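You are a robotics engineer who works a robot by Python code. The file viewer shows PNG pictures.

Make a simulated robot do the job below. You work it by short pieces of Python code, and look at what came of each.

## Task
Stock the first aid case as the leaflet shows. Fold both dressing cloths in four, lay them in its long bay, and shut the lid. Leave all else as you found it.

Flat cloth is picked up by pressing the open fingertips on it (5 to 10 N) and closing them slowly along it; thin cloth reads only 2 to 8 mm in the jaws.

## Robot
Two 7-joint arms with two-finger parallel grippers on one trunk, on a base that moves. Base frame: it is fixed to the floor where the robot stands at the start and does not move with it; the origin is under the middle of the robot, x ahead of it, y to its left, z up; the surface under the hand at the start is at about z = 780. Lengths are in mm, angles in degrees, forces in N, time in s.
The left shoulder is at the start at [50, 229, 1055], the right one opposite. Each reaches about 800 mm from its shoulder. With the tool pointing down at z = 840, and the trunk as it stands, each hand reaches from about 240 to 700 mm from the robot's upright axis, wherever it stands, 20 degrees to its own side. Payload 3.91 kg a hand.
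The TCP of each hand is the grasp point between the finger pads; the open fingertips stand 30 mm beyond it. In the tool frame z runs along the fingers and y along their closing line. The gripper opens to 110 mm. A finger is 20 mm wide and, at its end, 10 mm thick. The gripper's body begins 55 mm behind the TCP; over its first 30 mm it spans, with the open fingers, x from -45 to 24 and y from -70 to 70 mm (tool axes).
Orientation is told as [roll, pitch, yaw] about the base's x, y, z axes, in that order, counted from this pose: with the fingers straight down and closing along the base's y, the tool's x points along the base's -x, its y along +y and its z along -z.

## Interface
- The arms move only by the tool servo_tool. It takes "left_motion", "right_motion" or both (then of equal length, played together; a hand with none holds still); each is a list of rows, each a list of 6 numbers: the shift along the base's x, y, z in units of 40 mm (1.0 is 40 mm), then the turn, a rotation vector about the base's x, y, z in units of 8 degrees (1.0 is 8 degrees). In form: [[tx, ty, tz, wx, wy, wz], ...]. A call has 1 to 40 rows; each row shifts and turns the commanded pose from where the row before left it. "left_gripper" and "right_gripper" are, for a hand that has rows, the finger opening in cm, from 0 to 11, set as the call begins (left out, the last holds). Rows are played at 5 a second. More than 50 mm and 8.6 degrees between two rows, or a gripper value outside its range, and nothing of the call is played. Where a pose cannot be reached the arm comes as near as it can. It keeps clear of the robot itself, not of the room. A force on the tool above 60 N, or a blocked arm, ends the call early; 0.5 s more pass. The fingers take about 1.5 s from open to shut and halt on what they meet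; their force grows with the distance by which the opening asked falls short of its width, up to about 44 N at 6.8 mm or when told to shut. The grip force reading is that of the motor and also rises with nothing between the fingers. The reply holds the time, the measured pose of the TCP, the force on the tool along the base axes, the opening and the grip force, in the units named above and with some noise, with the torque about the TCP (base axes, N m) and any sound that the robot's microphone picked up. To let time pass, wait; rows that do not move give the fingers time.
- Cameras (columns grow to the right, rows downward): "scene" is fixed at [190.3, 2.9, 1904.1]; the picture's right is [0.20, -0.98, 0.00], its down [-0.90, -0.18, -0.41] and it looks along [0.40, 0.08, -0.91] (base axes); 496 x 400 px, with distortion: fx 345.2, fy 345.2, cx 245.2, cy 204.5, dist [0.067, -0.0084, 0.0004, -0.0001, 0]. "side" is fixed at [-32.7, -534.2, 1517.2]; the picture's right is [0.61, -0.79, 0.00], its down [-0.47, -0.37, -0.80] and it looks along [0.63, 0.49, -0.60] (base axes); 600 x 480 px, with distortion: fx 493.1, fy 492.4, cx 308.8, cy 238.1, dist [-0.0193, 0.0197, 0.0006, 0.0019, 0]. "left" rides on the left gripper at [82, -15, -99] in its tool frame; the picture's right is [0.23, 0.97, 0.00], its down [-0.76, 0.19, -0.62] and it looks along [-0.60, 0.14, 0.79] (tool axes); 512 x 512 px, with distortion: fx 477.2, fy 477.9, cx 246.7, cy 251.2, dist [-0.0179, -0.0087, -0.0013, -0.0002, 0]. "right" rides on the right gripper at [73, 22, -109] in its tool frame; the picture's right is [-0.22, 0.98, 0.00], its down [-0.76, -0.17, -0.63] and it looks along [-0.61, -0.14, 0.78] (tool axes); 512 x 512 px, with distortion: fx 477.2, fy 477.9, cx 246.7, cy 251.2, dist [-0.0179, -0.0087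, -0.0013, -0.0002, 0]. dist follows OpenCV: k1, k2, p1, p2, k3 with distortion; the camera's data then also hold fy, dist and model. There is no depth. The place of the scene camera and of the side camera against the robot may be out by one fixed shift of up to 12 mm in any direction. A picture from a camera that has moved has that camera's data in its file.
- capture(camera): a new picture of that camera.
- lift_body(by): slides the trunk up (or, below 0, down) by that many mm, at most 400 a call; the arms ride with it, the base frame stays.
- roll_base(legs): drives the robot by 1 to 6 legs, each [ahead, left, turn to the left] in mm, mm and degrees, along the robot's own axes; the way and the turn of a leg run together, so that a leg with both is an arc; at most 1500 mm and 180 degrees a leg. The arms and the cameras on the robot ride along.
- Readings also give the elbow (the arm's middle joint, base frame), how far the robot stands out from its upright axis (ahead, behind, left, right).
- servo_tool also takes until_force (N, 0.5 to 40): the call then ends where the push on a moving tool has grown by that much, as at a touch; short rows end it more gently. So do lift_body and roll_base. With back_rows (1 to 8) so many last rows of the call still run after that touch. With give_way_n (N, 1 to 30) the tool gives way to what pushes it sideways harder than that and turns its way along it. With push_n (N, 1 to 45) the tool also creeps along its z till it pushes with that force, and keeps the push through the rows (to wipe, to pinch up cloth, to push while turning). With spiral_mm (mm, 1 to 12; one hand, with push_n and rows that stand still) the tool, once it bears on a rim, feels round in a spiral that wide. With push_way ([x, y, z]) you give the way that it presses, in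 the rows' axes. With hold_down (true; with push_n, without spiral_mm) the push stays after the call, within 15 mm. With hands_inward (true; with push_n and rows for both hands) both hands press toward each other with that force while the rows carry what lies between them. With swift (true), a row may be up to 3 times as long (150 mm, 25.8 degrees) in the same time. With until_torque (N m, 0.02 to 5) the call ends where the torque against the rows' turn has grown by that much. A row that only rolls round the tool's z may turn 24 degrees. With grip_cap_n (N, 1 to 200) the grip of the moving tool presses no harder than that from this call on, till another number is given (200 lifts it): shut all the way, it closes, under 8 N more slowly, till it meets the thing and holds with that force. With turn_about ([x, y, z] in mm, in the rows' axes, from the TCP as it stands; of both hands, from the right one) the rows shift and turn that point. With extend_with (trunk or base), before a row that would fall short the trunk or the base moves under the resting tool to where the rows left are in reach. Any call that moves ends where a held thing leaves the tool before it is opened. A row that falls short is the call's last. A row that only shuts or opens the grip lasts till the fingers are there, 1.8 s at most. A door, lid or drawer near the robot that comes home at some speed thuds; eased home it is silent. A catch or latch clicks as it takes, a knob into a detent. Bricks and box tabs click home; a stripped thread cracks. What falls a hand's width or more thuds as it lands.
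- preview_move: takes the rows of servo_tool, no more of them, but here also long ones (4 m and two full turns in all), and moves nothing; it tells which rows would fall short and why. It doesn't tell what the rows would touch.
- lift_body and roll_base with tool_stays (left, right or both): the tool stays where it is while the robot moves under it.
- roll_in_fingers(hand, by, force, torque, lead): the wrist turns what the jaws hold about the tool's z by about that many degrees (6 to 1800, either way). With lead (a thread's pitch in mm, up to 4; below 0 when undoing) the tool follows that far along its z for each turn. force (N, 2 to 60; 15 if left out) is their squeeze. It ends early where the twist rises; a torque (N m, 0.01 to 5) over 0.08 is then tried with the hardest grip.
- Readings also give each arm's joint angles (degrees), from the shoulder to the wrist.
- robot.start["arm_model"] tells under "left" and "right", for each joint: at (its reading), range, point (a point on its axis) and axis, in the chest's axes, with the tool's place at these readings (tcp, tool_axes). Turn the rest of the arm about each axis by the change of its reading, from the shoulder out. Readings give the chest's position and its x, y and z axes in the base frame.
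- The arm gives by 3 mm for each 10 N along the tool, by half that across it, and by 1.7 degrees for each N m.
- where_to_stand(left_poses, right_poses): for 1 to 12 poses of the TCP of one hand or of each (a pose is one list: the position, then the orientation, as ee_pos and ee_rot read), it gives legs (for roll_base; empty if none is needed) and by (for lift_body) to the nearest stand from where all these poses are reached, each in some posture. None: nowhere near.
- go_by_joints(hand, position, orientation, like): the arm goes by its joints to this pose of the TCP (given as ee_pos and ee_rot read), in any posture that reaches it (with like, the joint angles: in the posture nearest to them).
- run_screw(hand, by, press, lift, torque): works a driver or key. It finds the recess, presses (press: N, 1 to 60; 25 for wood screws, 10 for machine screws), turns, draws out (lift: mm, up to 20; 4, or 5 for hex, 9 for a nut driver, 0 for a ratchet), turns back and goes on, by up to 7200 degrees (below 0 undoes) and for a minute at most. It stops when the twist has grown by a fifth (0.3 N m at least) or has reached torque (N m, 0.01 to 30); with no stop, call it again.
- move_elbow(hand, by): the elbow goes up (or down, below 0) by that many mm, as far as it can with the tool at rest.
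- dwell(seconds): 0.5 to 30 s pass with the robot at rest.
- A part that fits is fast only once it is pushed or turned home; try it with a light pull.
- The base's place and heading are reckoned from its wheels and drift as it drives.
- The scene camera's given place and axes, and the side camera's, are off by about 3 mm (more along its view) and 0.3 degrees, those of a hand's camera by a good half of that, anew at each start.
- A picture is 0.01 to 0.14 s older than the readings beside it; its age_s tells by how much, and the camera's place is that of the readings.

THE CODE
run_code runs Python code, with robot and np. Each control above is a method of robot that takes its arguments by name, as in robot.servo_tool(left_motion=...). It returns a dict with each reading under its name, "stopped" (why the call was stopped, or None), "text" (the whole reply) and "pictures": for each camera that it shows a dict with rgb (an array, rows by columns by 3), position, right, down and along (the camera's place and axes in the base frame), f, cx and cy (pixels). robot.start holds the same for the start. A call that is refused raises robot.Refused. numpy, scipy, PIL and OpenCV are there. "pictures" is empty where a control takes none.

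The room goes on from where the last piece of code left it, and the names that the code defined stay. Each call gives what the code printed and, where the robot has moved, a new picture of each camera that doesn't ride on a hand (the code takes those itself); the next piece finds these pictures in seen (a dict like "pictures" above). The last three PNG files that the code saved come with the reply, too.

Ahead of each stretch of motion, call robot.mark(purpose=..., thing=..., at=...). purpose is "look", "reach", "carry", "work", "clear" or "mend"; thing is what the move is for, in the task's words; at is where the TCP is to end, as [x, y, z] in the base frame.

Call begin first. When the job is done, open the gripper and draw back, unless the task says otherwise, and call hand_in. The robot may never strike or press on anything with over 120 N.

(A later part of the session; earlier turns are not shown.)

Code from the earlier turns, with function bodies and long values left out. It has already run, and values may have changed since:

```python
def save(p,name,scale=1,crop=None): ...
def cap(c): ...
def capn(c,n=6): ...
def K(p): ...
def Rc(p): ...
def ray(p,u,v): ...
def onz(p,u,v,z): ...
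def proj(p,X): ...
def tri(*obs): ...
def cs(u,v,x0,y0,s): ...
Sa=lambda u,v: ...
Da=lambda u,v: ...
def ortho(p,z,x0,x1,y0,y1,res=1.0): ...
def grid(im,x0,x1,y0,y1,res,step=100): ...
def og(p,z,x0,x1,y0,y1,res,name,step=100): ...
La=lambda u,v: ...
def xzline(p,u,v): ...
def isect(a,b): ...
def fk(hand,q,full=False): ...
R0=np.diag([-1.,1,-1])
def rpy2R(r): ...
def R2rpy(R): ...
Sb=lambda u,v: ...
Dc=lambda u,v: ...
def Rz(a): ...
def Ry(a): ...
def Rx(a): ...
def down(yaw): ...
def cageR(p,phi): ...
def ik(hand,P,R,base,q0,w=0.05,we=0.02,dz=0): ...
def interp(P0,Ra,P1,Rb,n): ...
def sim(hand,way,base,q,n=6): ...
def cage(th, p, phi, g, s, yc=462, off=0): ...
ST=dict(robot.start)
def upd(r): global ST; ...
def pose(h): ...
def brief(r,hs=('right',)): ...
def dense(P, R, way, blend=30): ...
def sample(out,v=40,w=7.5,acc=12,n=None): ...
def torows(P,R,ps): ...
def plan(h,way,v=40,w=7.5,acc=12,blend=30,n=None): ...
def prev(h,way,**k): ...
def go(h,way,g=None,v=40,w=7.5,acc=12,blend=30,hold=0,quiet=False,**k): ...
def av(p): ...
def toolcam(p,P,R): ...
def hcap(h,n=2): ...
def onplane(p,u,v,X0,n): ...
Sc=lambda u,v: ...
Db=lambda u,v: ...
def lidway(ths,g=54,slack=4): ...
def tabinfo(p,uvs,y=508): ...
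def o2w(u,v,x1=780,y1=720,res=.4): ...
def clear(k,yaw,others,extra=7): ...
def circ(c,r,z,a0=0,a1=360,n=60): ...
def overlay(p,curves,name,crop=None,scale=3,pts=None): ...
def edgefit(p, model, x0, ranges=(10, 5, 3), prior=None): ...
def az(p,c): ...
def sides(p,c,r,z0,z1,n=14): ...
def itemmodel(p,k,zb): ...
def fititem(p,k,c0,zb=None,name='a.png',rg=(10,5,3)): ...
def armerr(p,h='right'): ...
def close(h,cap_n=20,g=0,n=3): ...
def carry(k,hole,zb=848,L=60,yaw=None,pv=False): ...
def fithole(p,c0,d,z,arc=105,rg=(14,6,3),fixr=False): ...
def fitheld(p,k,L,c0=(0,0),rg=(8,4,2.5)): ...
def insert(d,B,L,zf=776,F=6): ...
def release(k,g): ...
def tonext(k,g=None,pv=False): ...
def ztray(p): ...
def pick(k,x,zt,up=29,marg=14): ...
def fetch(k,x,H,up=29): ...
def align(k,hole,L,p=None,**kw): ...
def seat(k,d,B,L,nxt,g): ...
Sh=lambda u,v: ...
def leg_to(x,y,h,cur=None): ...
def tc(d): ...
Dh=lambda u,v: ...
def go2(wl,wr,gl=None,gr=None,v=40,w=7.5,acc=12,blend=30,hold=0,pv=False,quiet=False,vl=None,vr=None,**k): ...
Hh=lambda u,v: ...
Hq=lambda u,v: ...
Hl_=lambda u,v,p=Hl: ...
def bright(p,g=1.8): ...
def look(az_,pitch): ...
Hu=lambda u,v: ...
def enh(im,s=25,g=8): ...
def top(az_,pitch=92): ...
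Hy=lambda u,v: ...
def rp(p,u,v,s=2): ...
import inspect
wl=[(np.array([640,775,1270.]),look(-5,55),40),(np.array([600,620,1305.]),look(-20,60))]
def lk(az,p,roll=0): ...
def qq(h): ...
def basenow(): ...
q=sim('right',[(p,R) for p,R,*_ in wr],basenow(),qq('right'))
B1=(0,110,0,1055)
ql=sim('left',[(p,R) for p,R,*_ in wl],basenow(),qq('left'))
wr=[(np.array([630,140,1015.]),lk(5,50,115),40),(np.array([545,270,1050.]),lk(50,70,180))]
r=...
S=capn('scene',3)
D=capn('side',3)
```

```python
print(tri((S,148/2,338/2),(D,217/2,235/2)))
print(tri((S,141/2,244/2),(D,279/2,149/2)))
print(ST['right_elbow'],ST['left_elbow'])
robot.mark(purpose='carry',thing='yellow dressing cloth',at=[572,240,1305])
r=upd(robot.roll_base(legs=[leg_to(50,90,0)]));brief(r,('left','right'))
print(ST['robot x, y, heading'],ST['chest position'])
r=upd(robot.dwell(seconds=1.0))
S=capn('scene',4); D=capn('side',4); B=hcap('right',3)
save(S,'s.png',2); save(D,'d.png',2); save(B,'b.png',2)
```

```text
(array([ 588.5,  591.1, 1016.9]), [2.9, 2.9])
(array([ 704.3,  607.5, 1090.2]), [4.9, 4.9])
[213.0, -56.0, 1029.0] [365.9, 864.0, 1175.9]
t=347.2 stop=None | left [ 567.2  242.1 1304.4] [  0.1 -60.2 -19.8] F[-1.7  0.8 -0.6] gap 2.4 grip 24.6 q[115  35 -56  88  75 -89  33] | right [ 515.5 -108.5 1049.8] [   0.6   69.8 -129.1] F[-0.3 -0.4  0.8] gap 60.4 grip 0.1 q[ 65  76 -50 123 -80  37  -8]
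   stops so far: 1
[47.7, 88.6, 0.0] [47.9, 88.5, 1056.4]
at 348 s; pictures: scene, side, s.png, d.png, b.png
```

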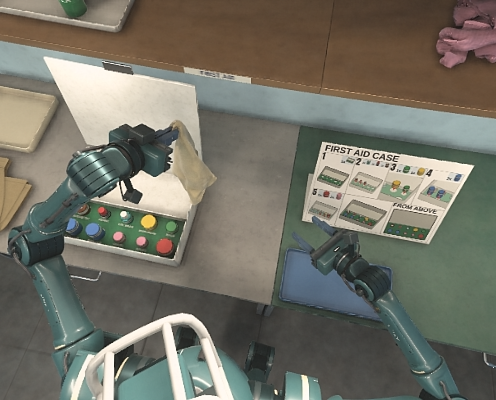

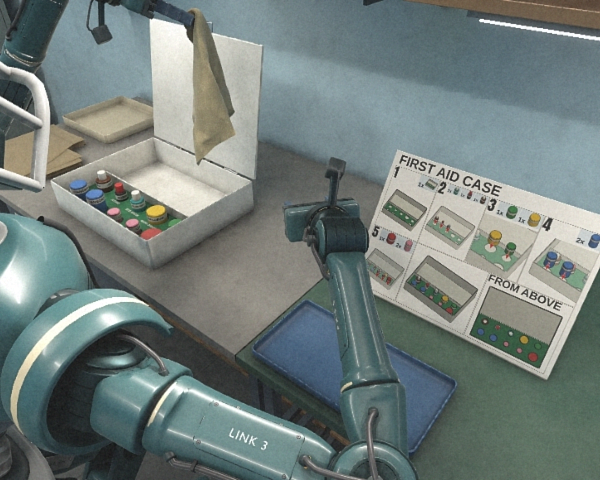

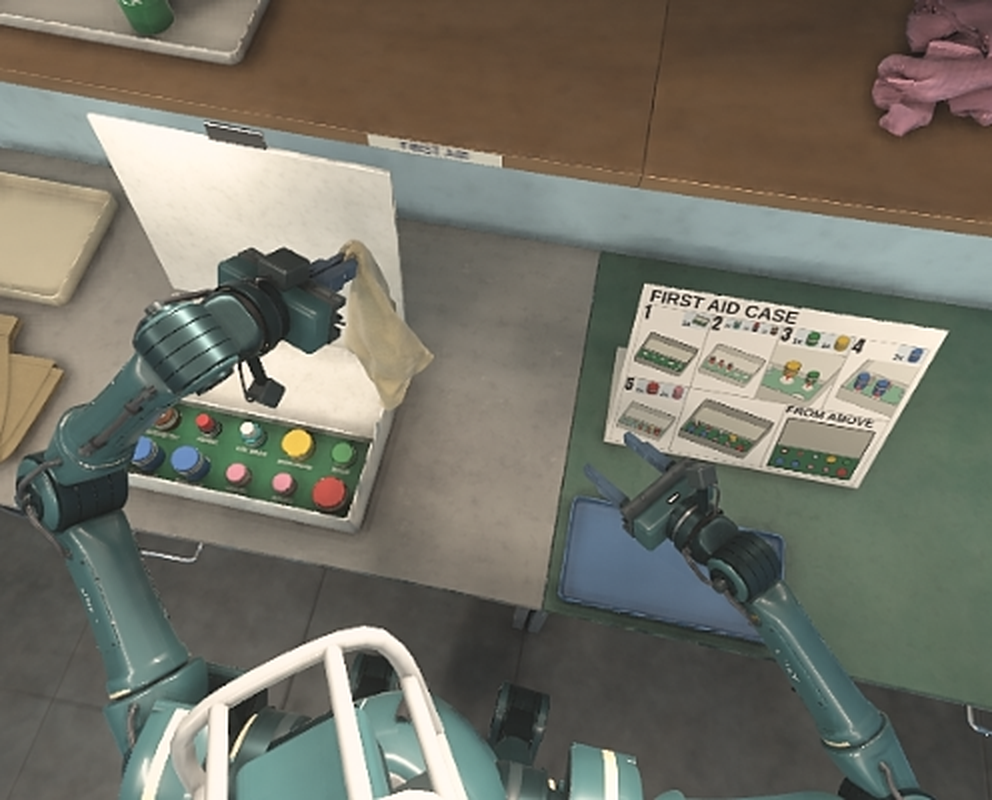

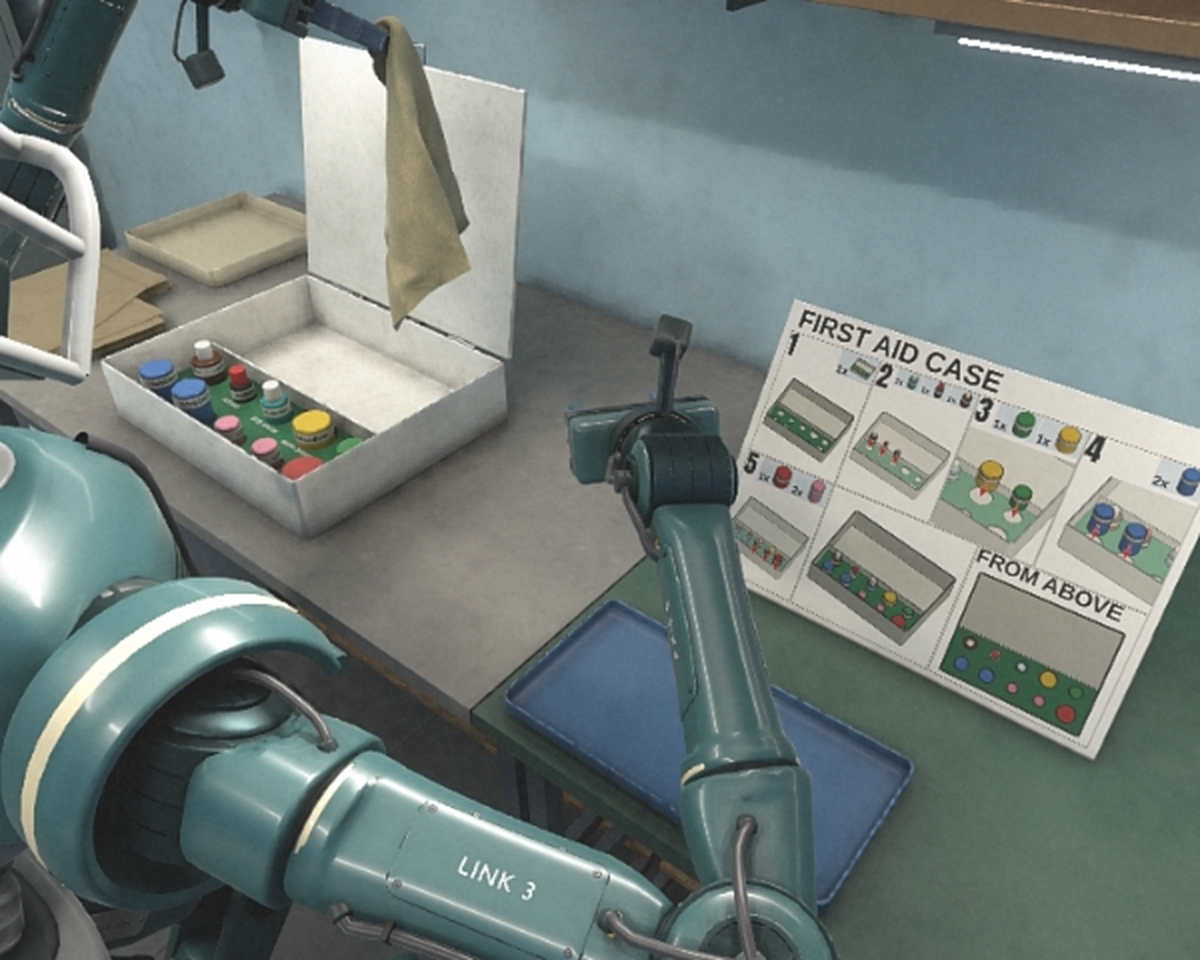

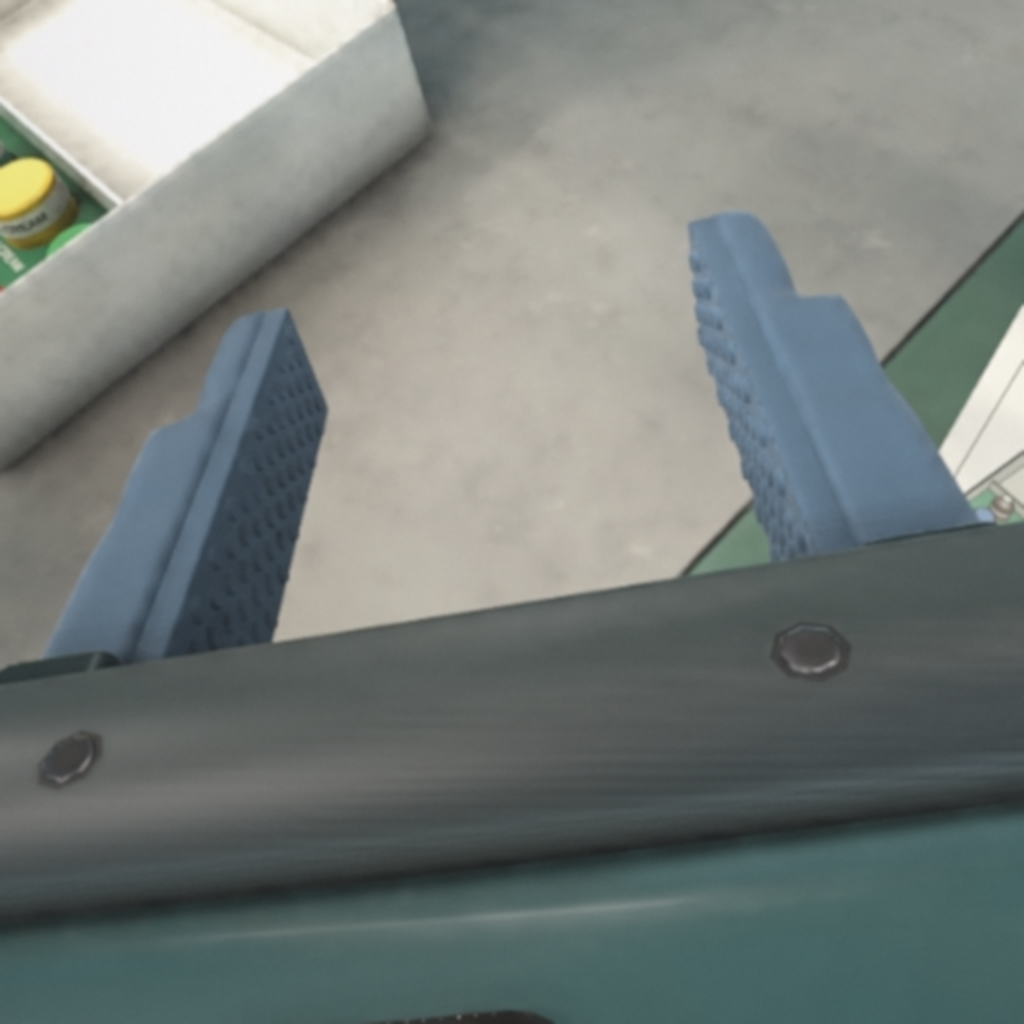

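```python
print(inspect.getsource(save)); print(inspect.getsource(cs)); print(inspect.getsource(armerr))
S=capn('scene',8); D=capn('side',8)
save(S,'s.png',9,(150,110,240,215)); save(D,'d.png',6,(165,0,265,175))
print(armerr(S))
```

```text
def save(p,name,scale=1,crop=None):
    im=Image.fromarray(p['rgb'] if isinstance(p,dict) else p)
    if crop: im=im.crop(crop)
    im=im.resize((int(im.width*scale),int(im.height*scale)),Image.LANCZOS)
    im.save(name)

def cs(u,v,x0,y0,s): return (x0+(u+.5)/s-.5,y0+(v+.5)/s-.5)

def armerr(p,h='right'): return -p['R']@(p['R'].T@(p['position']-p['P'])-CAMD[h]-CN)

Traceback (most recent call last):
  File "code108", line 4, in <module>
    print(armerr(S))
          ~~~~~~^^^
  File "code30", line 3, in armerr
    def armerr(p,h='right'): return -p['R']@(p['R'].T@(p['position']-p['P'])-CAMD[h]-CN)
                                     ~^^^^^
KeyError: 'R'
at 348 s; pictures: s.png, d.png
```

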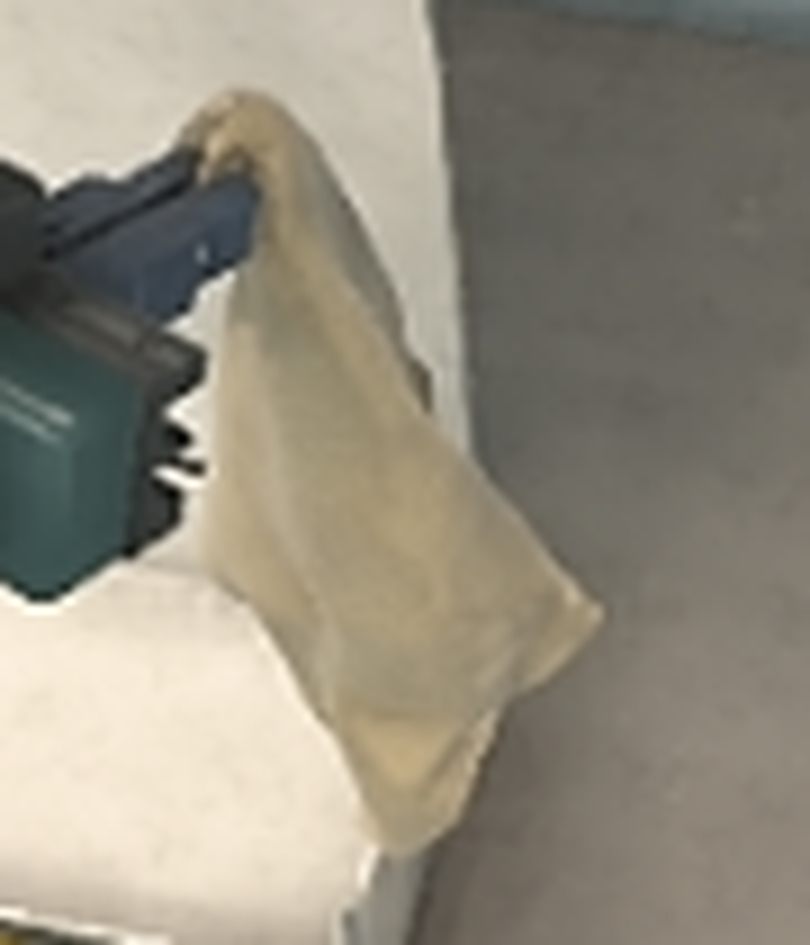

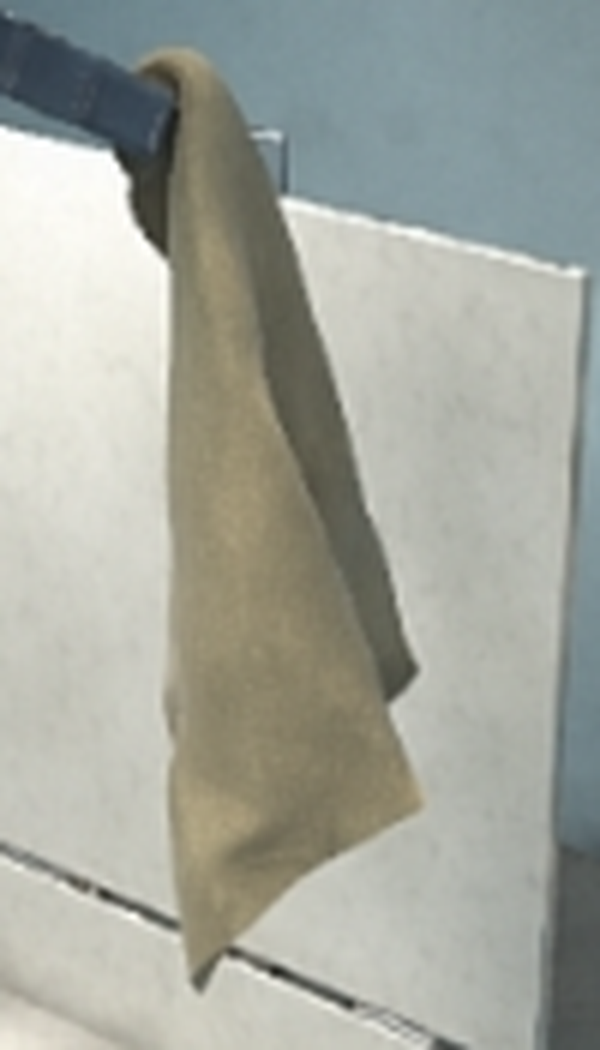

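```python
s_=lambda u,v:(S,)+cs(u,v,150,110,9)
d_=lambda u,v:(D,)+cs(u,v,165,0,6)
for nm,a,b in [('c1',(605,612),(425,803)),('bot',(400,858),(197,995)),('c2',(432,385),(420,675)),('c1-c2',(605,612),(420,675)),('tip',(258,180),(172,95)),('top',(240,90),(180,45))]:
    print(nm,tri(s_(*a),d_(*b)))
P,R=pose('left');print(P+R@[-10,-8,30],P+R@[-10,8,30])
A=hcap('left',3);save(np.rot90(A['rgb'],2).copy(),'a.png',2)
```

```text
c1 (array([ 615.4,  165.1, 1081.5]), [2.4, 2.4])
bot (array([ 550.8,  220.9, 1016.6]), [1.9, 1.9])
c2 (array([ 679.9,  233. , 1088.8]), [4.1, 4.1])
c1-c2 (array([ 594.9,  150.4, 1135.1]), [10.1, 10.1])
tip (array([ 595.1,  225.7, 1305.3]), [2.3, 2.3])
top (array([ 608.9,  232.9, 1317. ]), [0.5, 0.5])
[ 593.7  224.  1298.1] [ 599.1  239.1 1298.1]
at 348 s; pictures: a.png
```

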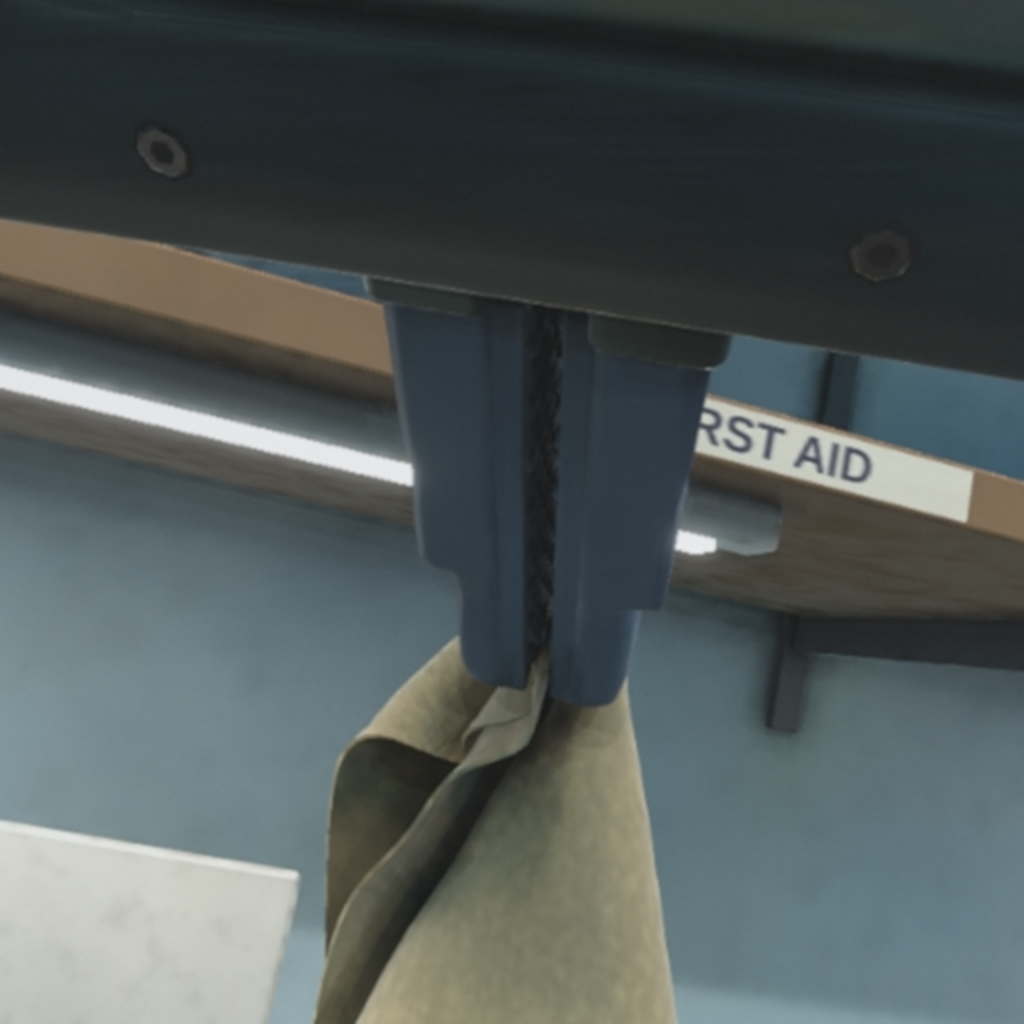

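```python
print(tri(s_(205,560),d_(165,712)))
def tl(yaw,az,t):
    # tool down with given yaw, then tilted by t so that the fingers point toward azimuth az
    return Rz(az)@Ry(-t)@Rz(-az)@Rz(yaw)@R0
for z,t in((1230,25),(1200,15)):
    print(z,t)
    q=sim('left',[(np.array([565,215,1270.]),tl(25,-30,40)),(np.array([560,190,z*1.]),tl(75,-40,t))],basenow(),qq('left'))
q=sim('right',[(np.array([490,-40,1020.]),lk(65,88,180))],basenow(),qq('right'))
```

```text
(array([ 605.7,  285.7, 1086.8]), [1.9, 1.9])
1230 25
[ 565.  215. 1270.] 0 [126.  31. -75.  74. 100. -91.  76.] elb [ 318.  459. 1223.] wr [ 459.  276. 1416.]
[ 560.  190. 1230.] 0 [126.  24. -81.  66. 109. -99. 125.] elb [ 331.  424. 1231.] wr [ 498.  242. 1402.]
1200 15
[ 565.  215. 1270.] 0 [126.  31. -75.  74. 100. -91.  76.] elb [ 318.  459. 1223.] wr [ 459.  276. 1416.]
[ 560.  190. 1200.] 0 [ 124.   20.  -82.   62.  109. -106.  124.] elb [ 345.  404. 1224.] wr [ 522.  222. 1384.]
[ 490.  -40. 1020.] 0.1 [ 54.  70. -56. 124. -38.  17. -61.] elb [ 202. -427.  996.] wr [ 410. -212. 1027.]
at 348 s; pictures: none, as the robot has not moved
```

```python
wl=[(np.array([565,215,1275.]),tl(25,-30,42),30),(np.array([565,190,1235.]),tl(75,-40,25))]
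wr=[(np.array([490,-40,1040.]),lk(62,80,180))]
r=go2(wl,wr,pv=True,w=6)
robot.mark(purpose='reach',thing='yellow dressing cloth, second corner',at=[490,-40,1040])
if 'every row' in r['text']:
    r=go2(wl,wr,w=6,hold=4)
S=capn('scene',6); D=capn('side',6); B=hcap('right',3)
save(S,'s.png',7,(140,110,270,250)); save(D,'d.png',5,(140,10,300,220)); save(B,'b.png',2)
```

```text
21 every row is in reach
t=353.5 stop=None | left [ 565.1  190.5 1235.1] [-23.   10.6  73. ] F[-2.5  2.2 -1.8] gap 2.4 grip 24.8 q[ 120   21  -68   63   99 -105  125] | right [ 490.   -40.8 1040.3] [   0.1   80.  -118.1] F[-0.1 -0.3  0.4] gap 60.4 grip 0.1 q[ 57  69 -49 126 -73  26 -20]
   left joints allow a turn about the tool's z of: [290.0, -50.0]
   right joints allow a turn about the tool's z of: [300.0, -150.0]
   stops so far: 1
at 355 s; pictures: scene, side, s.png, d.png, b.png
```

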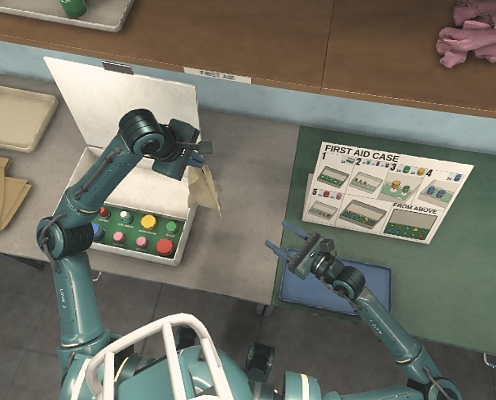

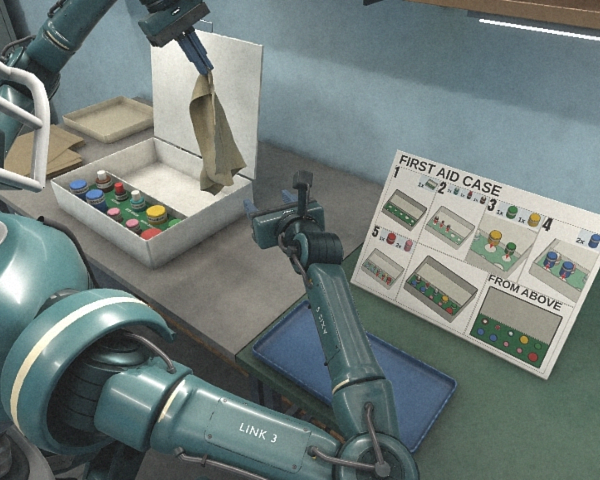

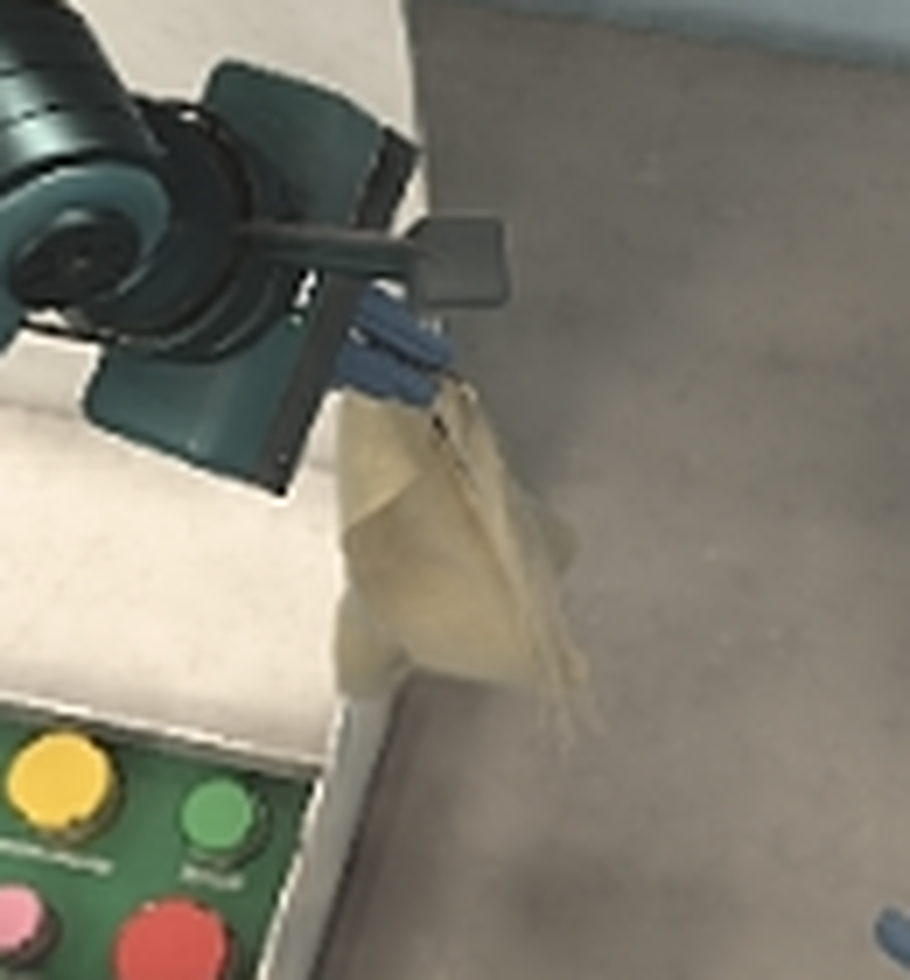

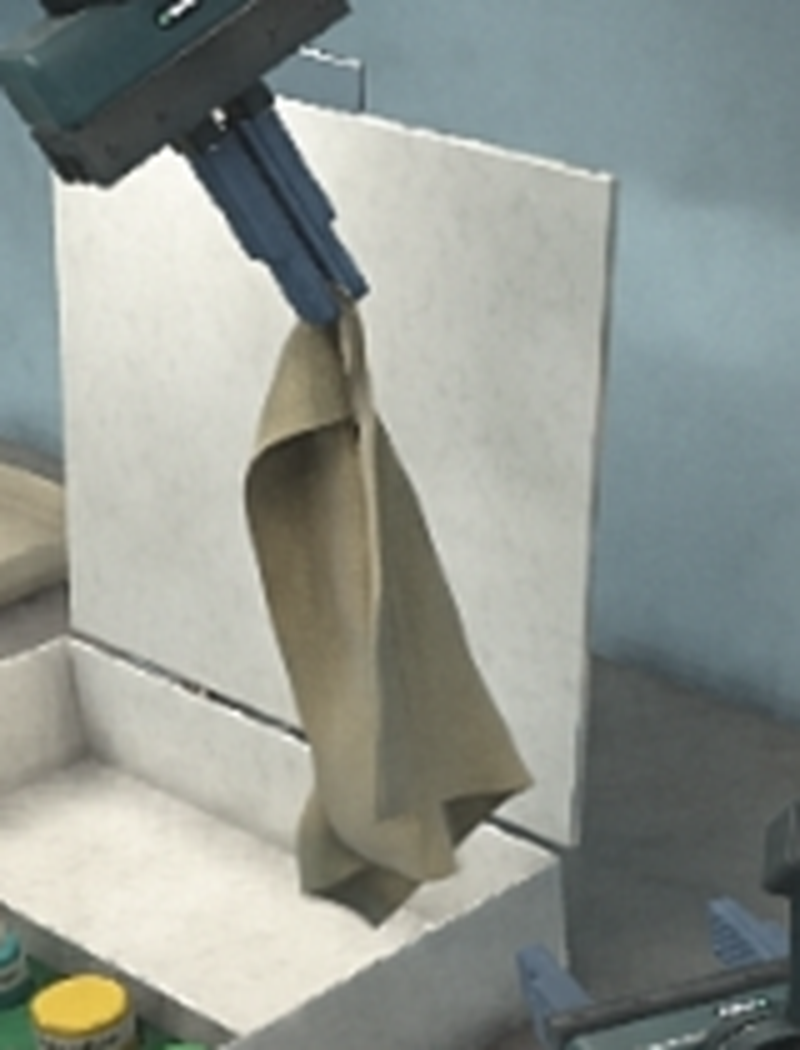

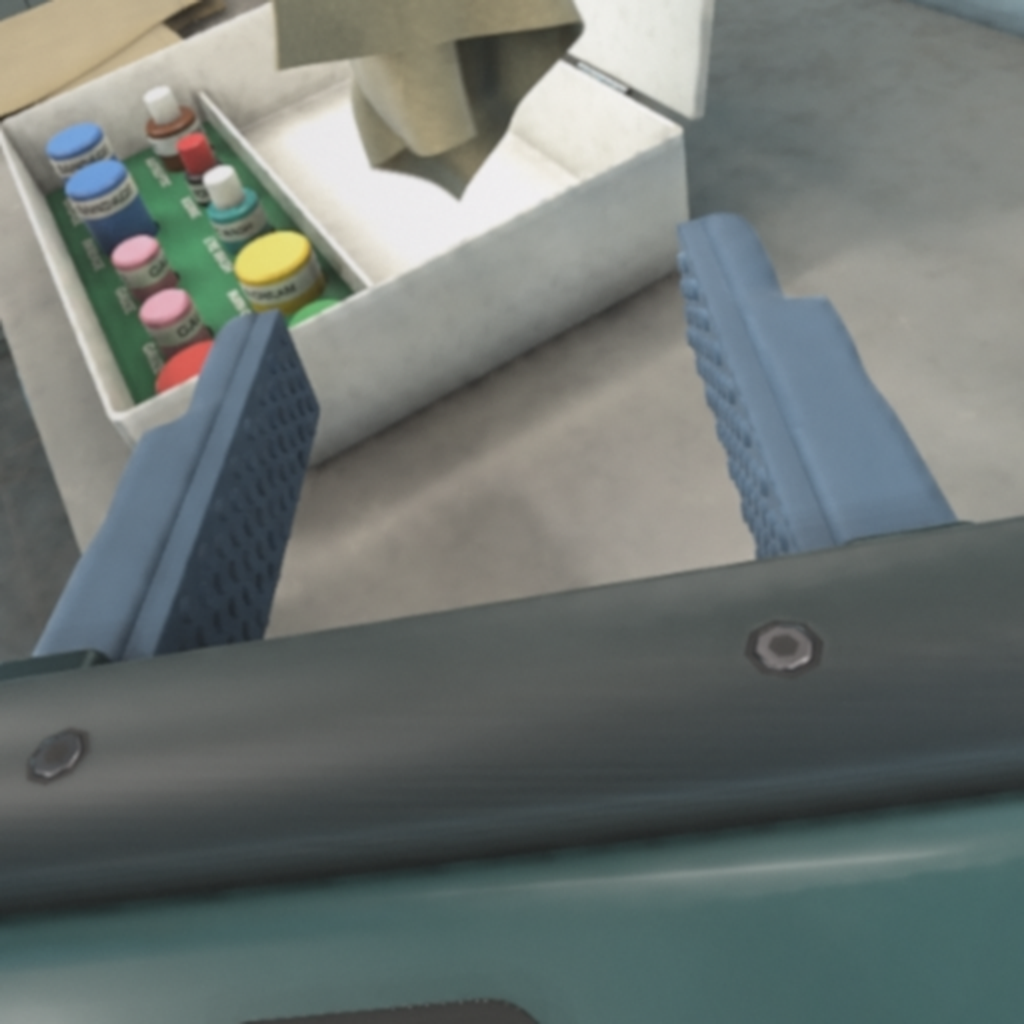

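```python
S=capn('scene',6); D=capn('side',6); B=hcap('right',3)
s_=lambda u,v:(S,)+cs(u,v,140,110,7)
d_=lambda u,v:(D,)+cs(u,v,140,10,5)
b_=lambda u,v:(B,)+cs(u,v,0,0,2)
print('B',tri(s_(568,750),d_(377,820)),tri(d_(377,820),b_(278,68)),tri(s_(568,750),b_(278,68)))
print('c1',tri(s_(578,548),d_(533,787)),tri(d_(533,787),b_(582,24)),tri(s_(578,548),b_(582,24)))
print('D',tri(s_(603,735),d_(455,875)),tri(d_(455,875),b_(475,135)),tri(s_(603,735),b_(475,135)))
print('bot',tri(d_(376,927),b_(460,202)))
P,R=pose('left');print(P+R@[0,0,30])
P,R=pose('right');print('rt tips',tri(d_(545,950),b_(285,310)),P+R@[10,-30,30],P+R@[10,30,30])
save(S,'s.png',12,(185,150,245,230)); save(D,'d.png',9,(180,110,260,205)); save(B,'b.png',4,(100,0,330,130))
```

```text
B (array([ 523.1,  135.5, 1038.2]), [2.7, 2.7]) (array([ 523.2,  133.8, 1031.8]), [7.1, 7.1]) (array([ 523.7,  139.1, 1023.6]), [2.3, 2.3])
c1 (array([628.6, 157.4, 999.5]), [3.8, 3.8]) (array([632.6, 159.5, 991.1]), [6.9, 6.9]) (array([631.7, 162.2, 983.9]), [0.9, 0.9])
D (array([ 548.6,  126.9, 1002.9]), [6.0, 6.0]) (array([580.9, 155.1, 974.4]), [4.9, 4.9]) (array([561.2, 131.8, 980.3]), [8.7, 8.7])
bot (array([595.6, 228.1, 911.1]), [7.0, 7.0])
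[ 574.8  182.2 1208. ]
rt tips (array([ 478.2,   -4. , 1051.6]), [3.5, 3.5]) [ 478.3    0.9 1044.9] [ 531.2  -27.4 1044.9]
at 355 s; pictures: s.png, d.png, b.png
```

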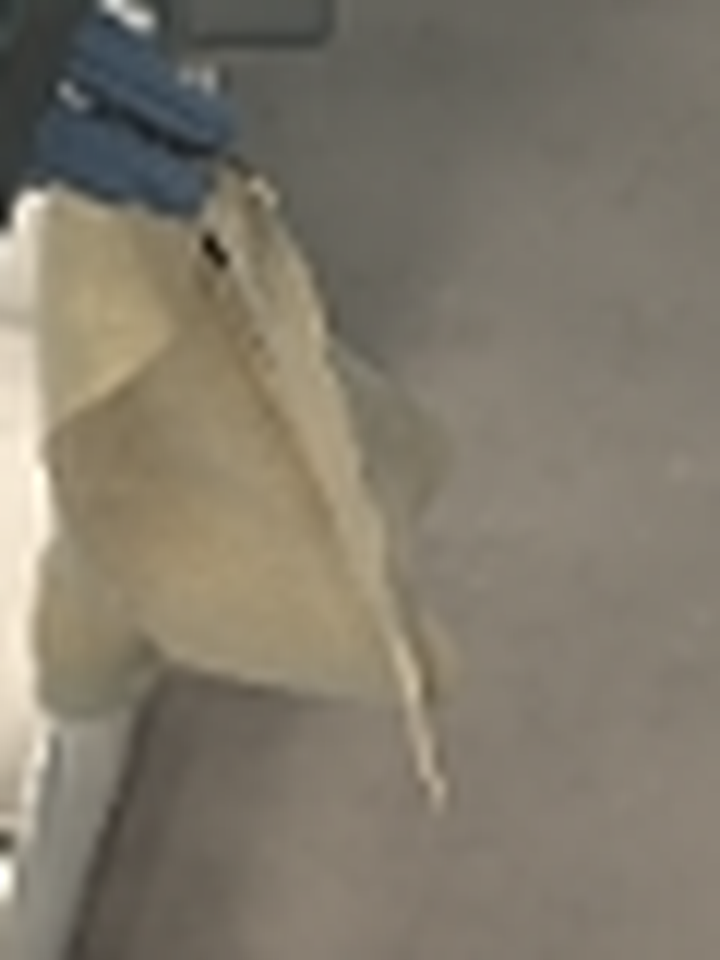

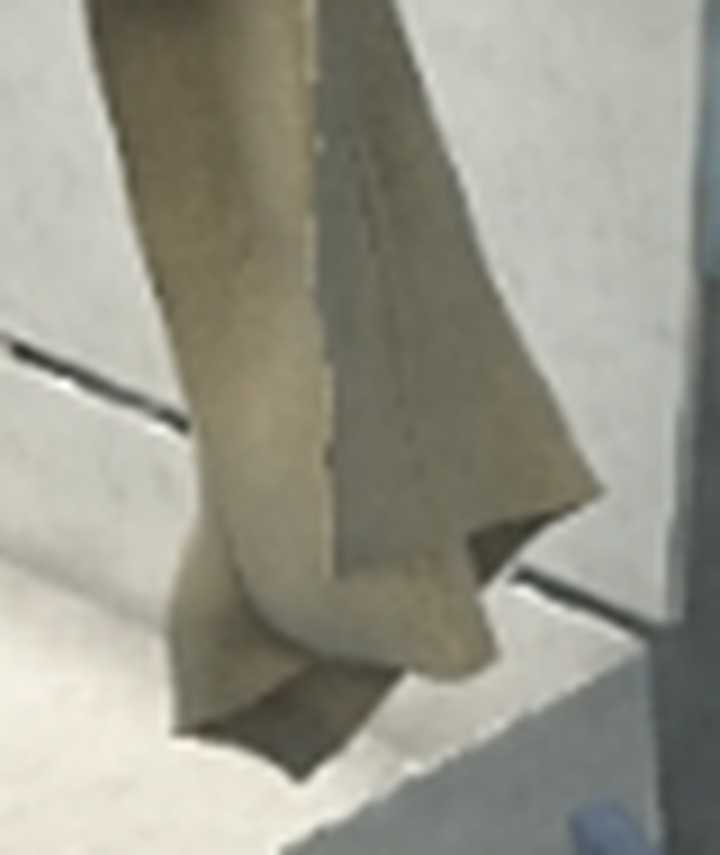

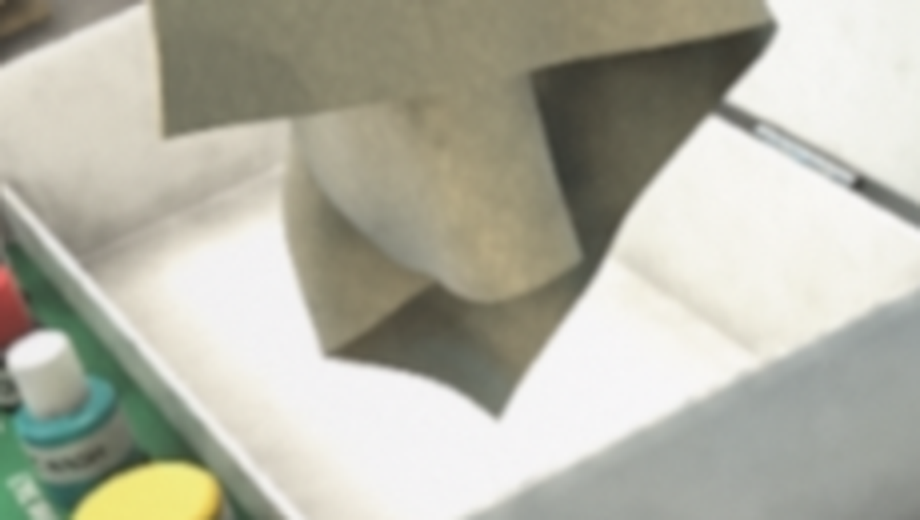

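```python
def un(v): v=np.array(v,float);return v/np.linalg.norm(v)
def RZX(z,x):
    z=un(z);x=un(np.array(x)-np.dot(x,z)*z);return np.c_[x,np.cross(z,x),z]
Bc=np.array([523,136,1027.]);AB=un([52,47,177]);BC=un([106,22,-38])
Rg=Rz(10)@RZX(BC+0.18*AB,AB)
print(np.round(Rg,2))
tip=Bc+11*AB+18*BC
Pg=tip-30*Rg[:,2]
Ppre=Pg-50*Rg[:,2]
print(Pg,Ppre)
q=sim('right',[(Ppre,Rg),(Pg,Rg)],basenow(),qq('right'))
way=[(Ppre,Rg)]
prev('right',way)
prev('right',way+[(Pg,Rg)])
```

```text
[[ 0.1  0.4  0.9]
 [ 0.2 -0.9  0.4]
 [ 1.   0.2 -0.2]]
[ 515.5  130.3 1036.1] [ 470.3  110.5 1044.2]
[ 470.  111. 1044.] 4.1 [ 105.   24.  -98.  136. -163.   84.   90.] elb [ 379. -249. 1130.] wr [ 299.   35. 1075.]
[ 516.  130. 1036.] 0.4 [ 113.   20. -108.  126. -163.   74.   99.] elb [ 375. -226. 1168.] wr [ 344.   55. 1067.]
9 every row is in reach
10 every row is in reach
at 355 s; pictures: scene, side
```

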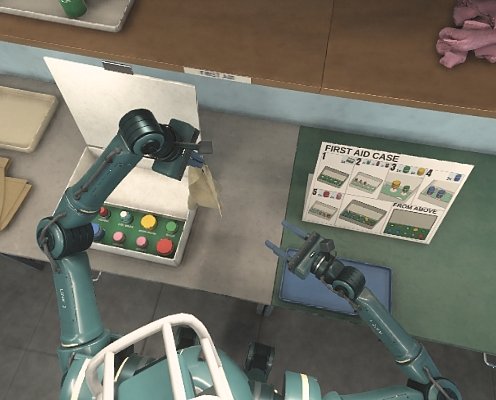

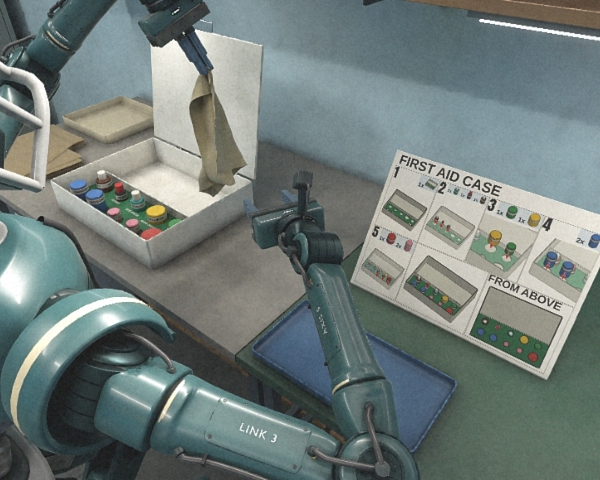

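```python
Rg=Rz(15)@RZX(BC+0.18*AB,AB)
Pg=tip-30*Rg[:,2]
Ppre=Pg-42*Rg[:,2]
robot.mark(purpose='reach',thing='yellow dressing cloth, second corner',at=list(Pg))
r=go('right',[(np.array([468,60,1042.]),Rz(10)@Rg,30),(Ppre,Rg)],g=32,v=30,w=6)
S=capn('scene',6); D=capn('side',6); B=hcap('right',3)
save(S,'s.png',9,(180,140,260,250)); save(D,'d.png',6,(160,90,290,240)); save(B,'b.png',2)
```

```text
t=359.8 stop=None | right [ 480.   108.9 1042.8] [  46.9   76.1 -103.5] F[-0.1 -0.1  0.8] gap 32.4 grip 0.0 q[ 117   26 -110  135   16  -72  -80]
   right joints allow a turn about the tool's z of: [280.0, -160.0]
   stops so far: 1
at 360 s; pictures: scene, side, s.png, d.png, b.png
```

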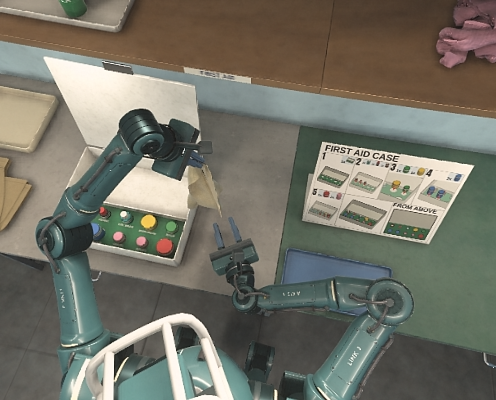

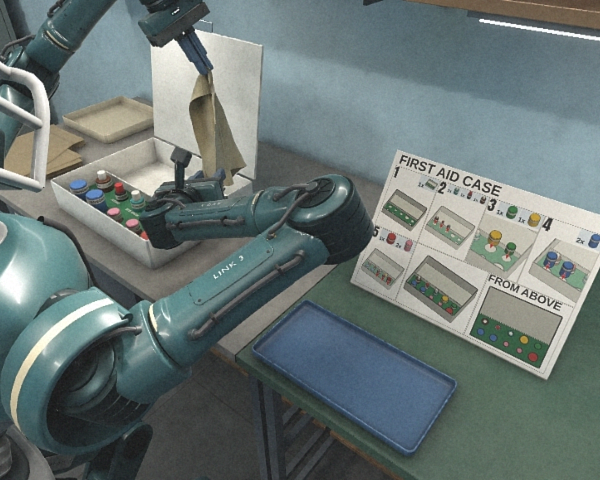

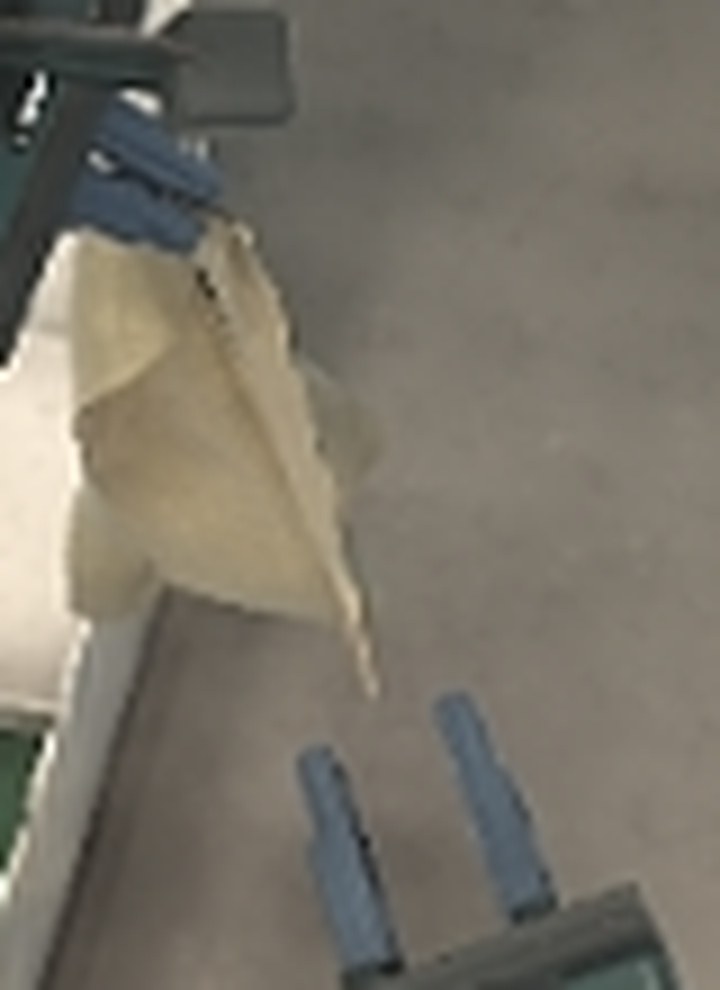

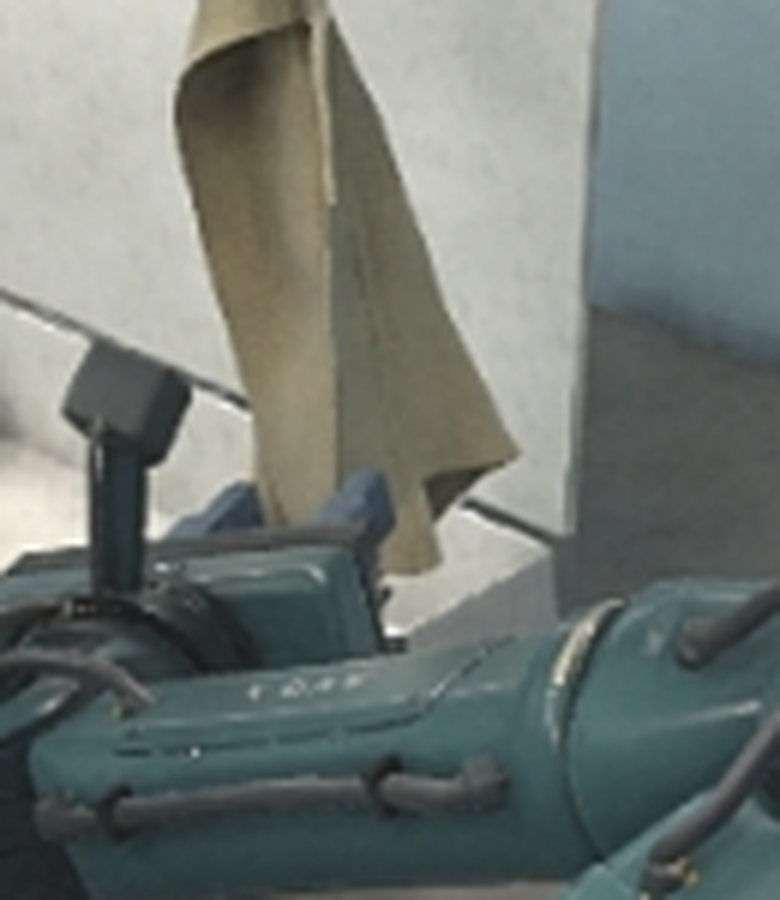

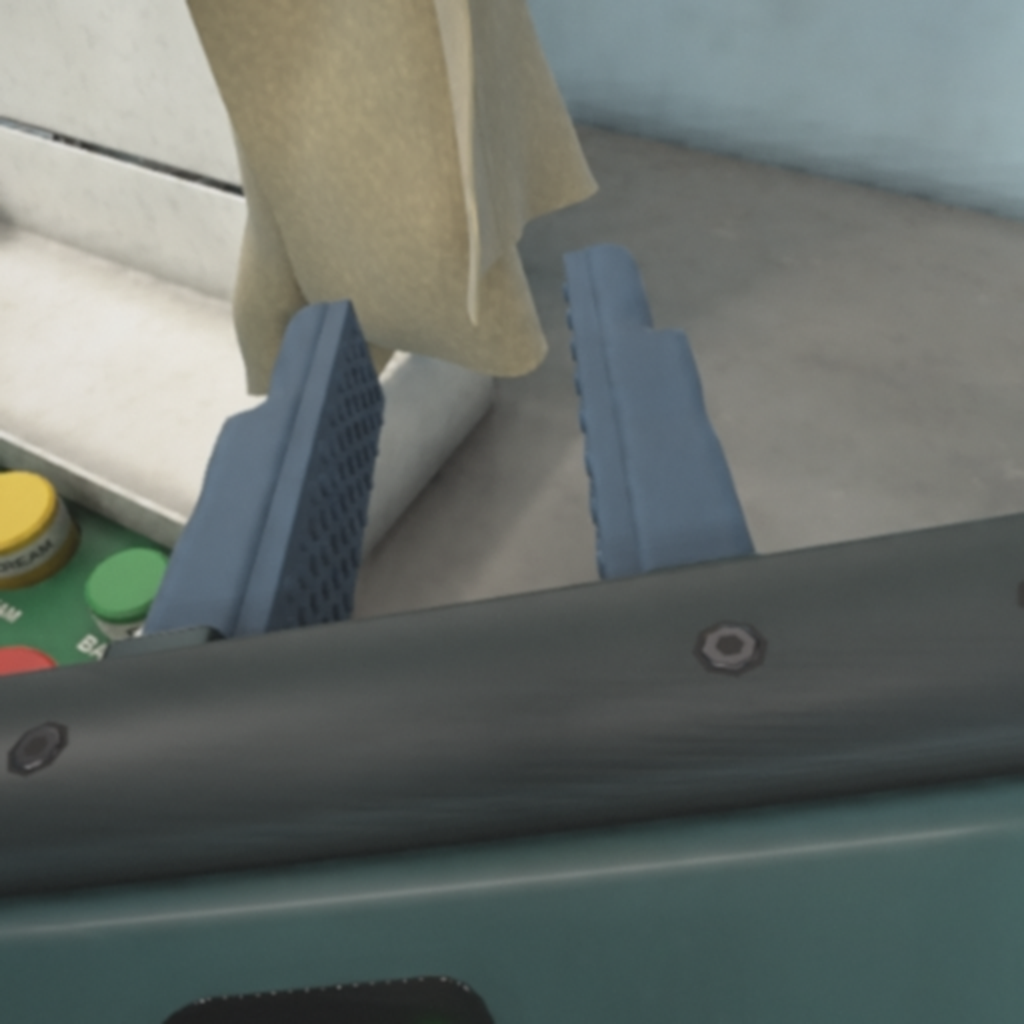

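```python
s_=lambda u,v:(S,)+cs(u,v,180,140,9)
b_=lambda u,v:(B,)+cs(u,v,0,0,2)
P,R=pose('right')
for nm,a,b in [('corner',(373,702),(476,324)),('ltip',(318,748),(330,302)),('rtip',(455,694),(595,247))]:
    X,e=tri(s_(*a),b_(*b));print(nm,X,e,R.T@(X-P))
for xx in (-20,-15,-10,-5,0):
    X=onplane(*b_(476,324),P+R@[xx,0,0],R[:,0]) if False else None
o=B['position'];d=ray(*b_(476,324))
d=d[1] if isinstance(d,tuple) else d
ol=R.T@(o-P);dl=R.T@d
for xx in (-20,-15,-10,-5,0): print(np.round(ol+dl*(xx-ol[0])/dl[0],1), np.round(o+d*(xx-ol[0])/dl[0],1))
```

```text
corner [ 526.5  136.7 1020. ] [2.0, 2.0] [-13.   -4.4  57.2]
ltip [ 501.2  147.6 1038.9] [0.8, 0.8] [  6.5 -23.   37.3]
rtip [ 522.6  110.  1047.3] [0.9, 0.9] [ 7.  21.1 36.7]
[-20.   -4.3  70.5] [ 537.8  141.3 1011.1]
[-15.   -2.9  61. ] [ 530.5  136.8 1017.7]
[-10.   -1.5  51.4] [ 523.1  132.3 1024.4]
[-5.  -0.2 41.9] [ 515.8  127.8 1031. ]
[ 0.   1.2 32.3] [ 508.5  123.2 1037.7]
at 360 s; pictures: none, as the robot has not moved
```

```python
P,R=pose('right')
r=go('right',[(P+R@[-1,-2,38],R)],v=15)
r=close('right',30,0,4)
S=capn('scene',4); D=capn('side',4); B=hcap('right',3)
save(S,'s.png',9,(180,140,260,250)); save(B,'b.png',2)
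```

```text
t=361.0 stop=None | right [ 512.8  127.8 1034.9] [  47.1   76.1 -103.3] F[-0.1 -0.5  1.1] gap 32.4 grip 0.1 q[ 114   23 -110  127   14  -67  -81]
   right joints allow a turn about the tool's z of: [270.0, -150.0]
   stops so far: 1
t=363.3 stop=None | right [ 512.7  127.8 1036. ] [  47.1   76.1 -103.2] F[-0.1 -0.3  0.9] gap 1.8 grip 26.5 q[ 114   23 -110  127   14  -67  -81]
   right joints allow a turn about the tool's z of: [270.0, -150.0]
   stops so far: 1
at 363 s; pictures: scene, side, s.png, b.png
```

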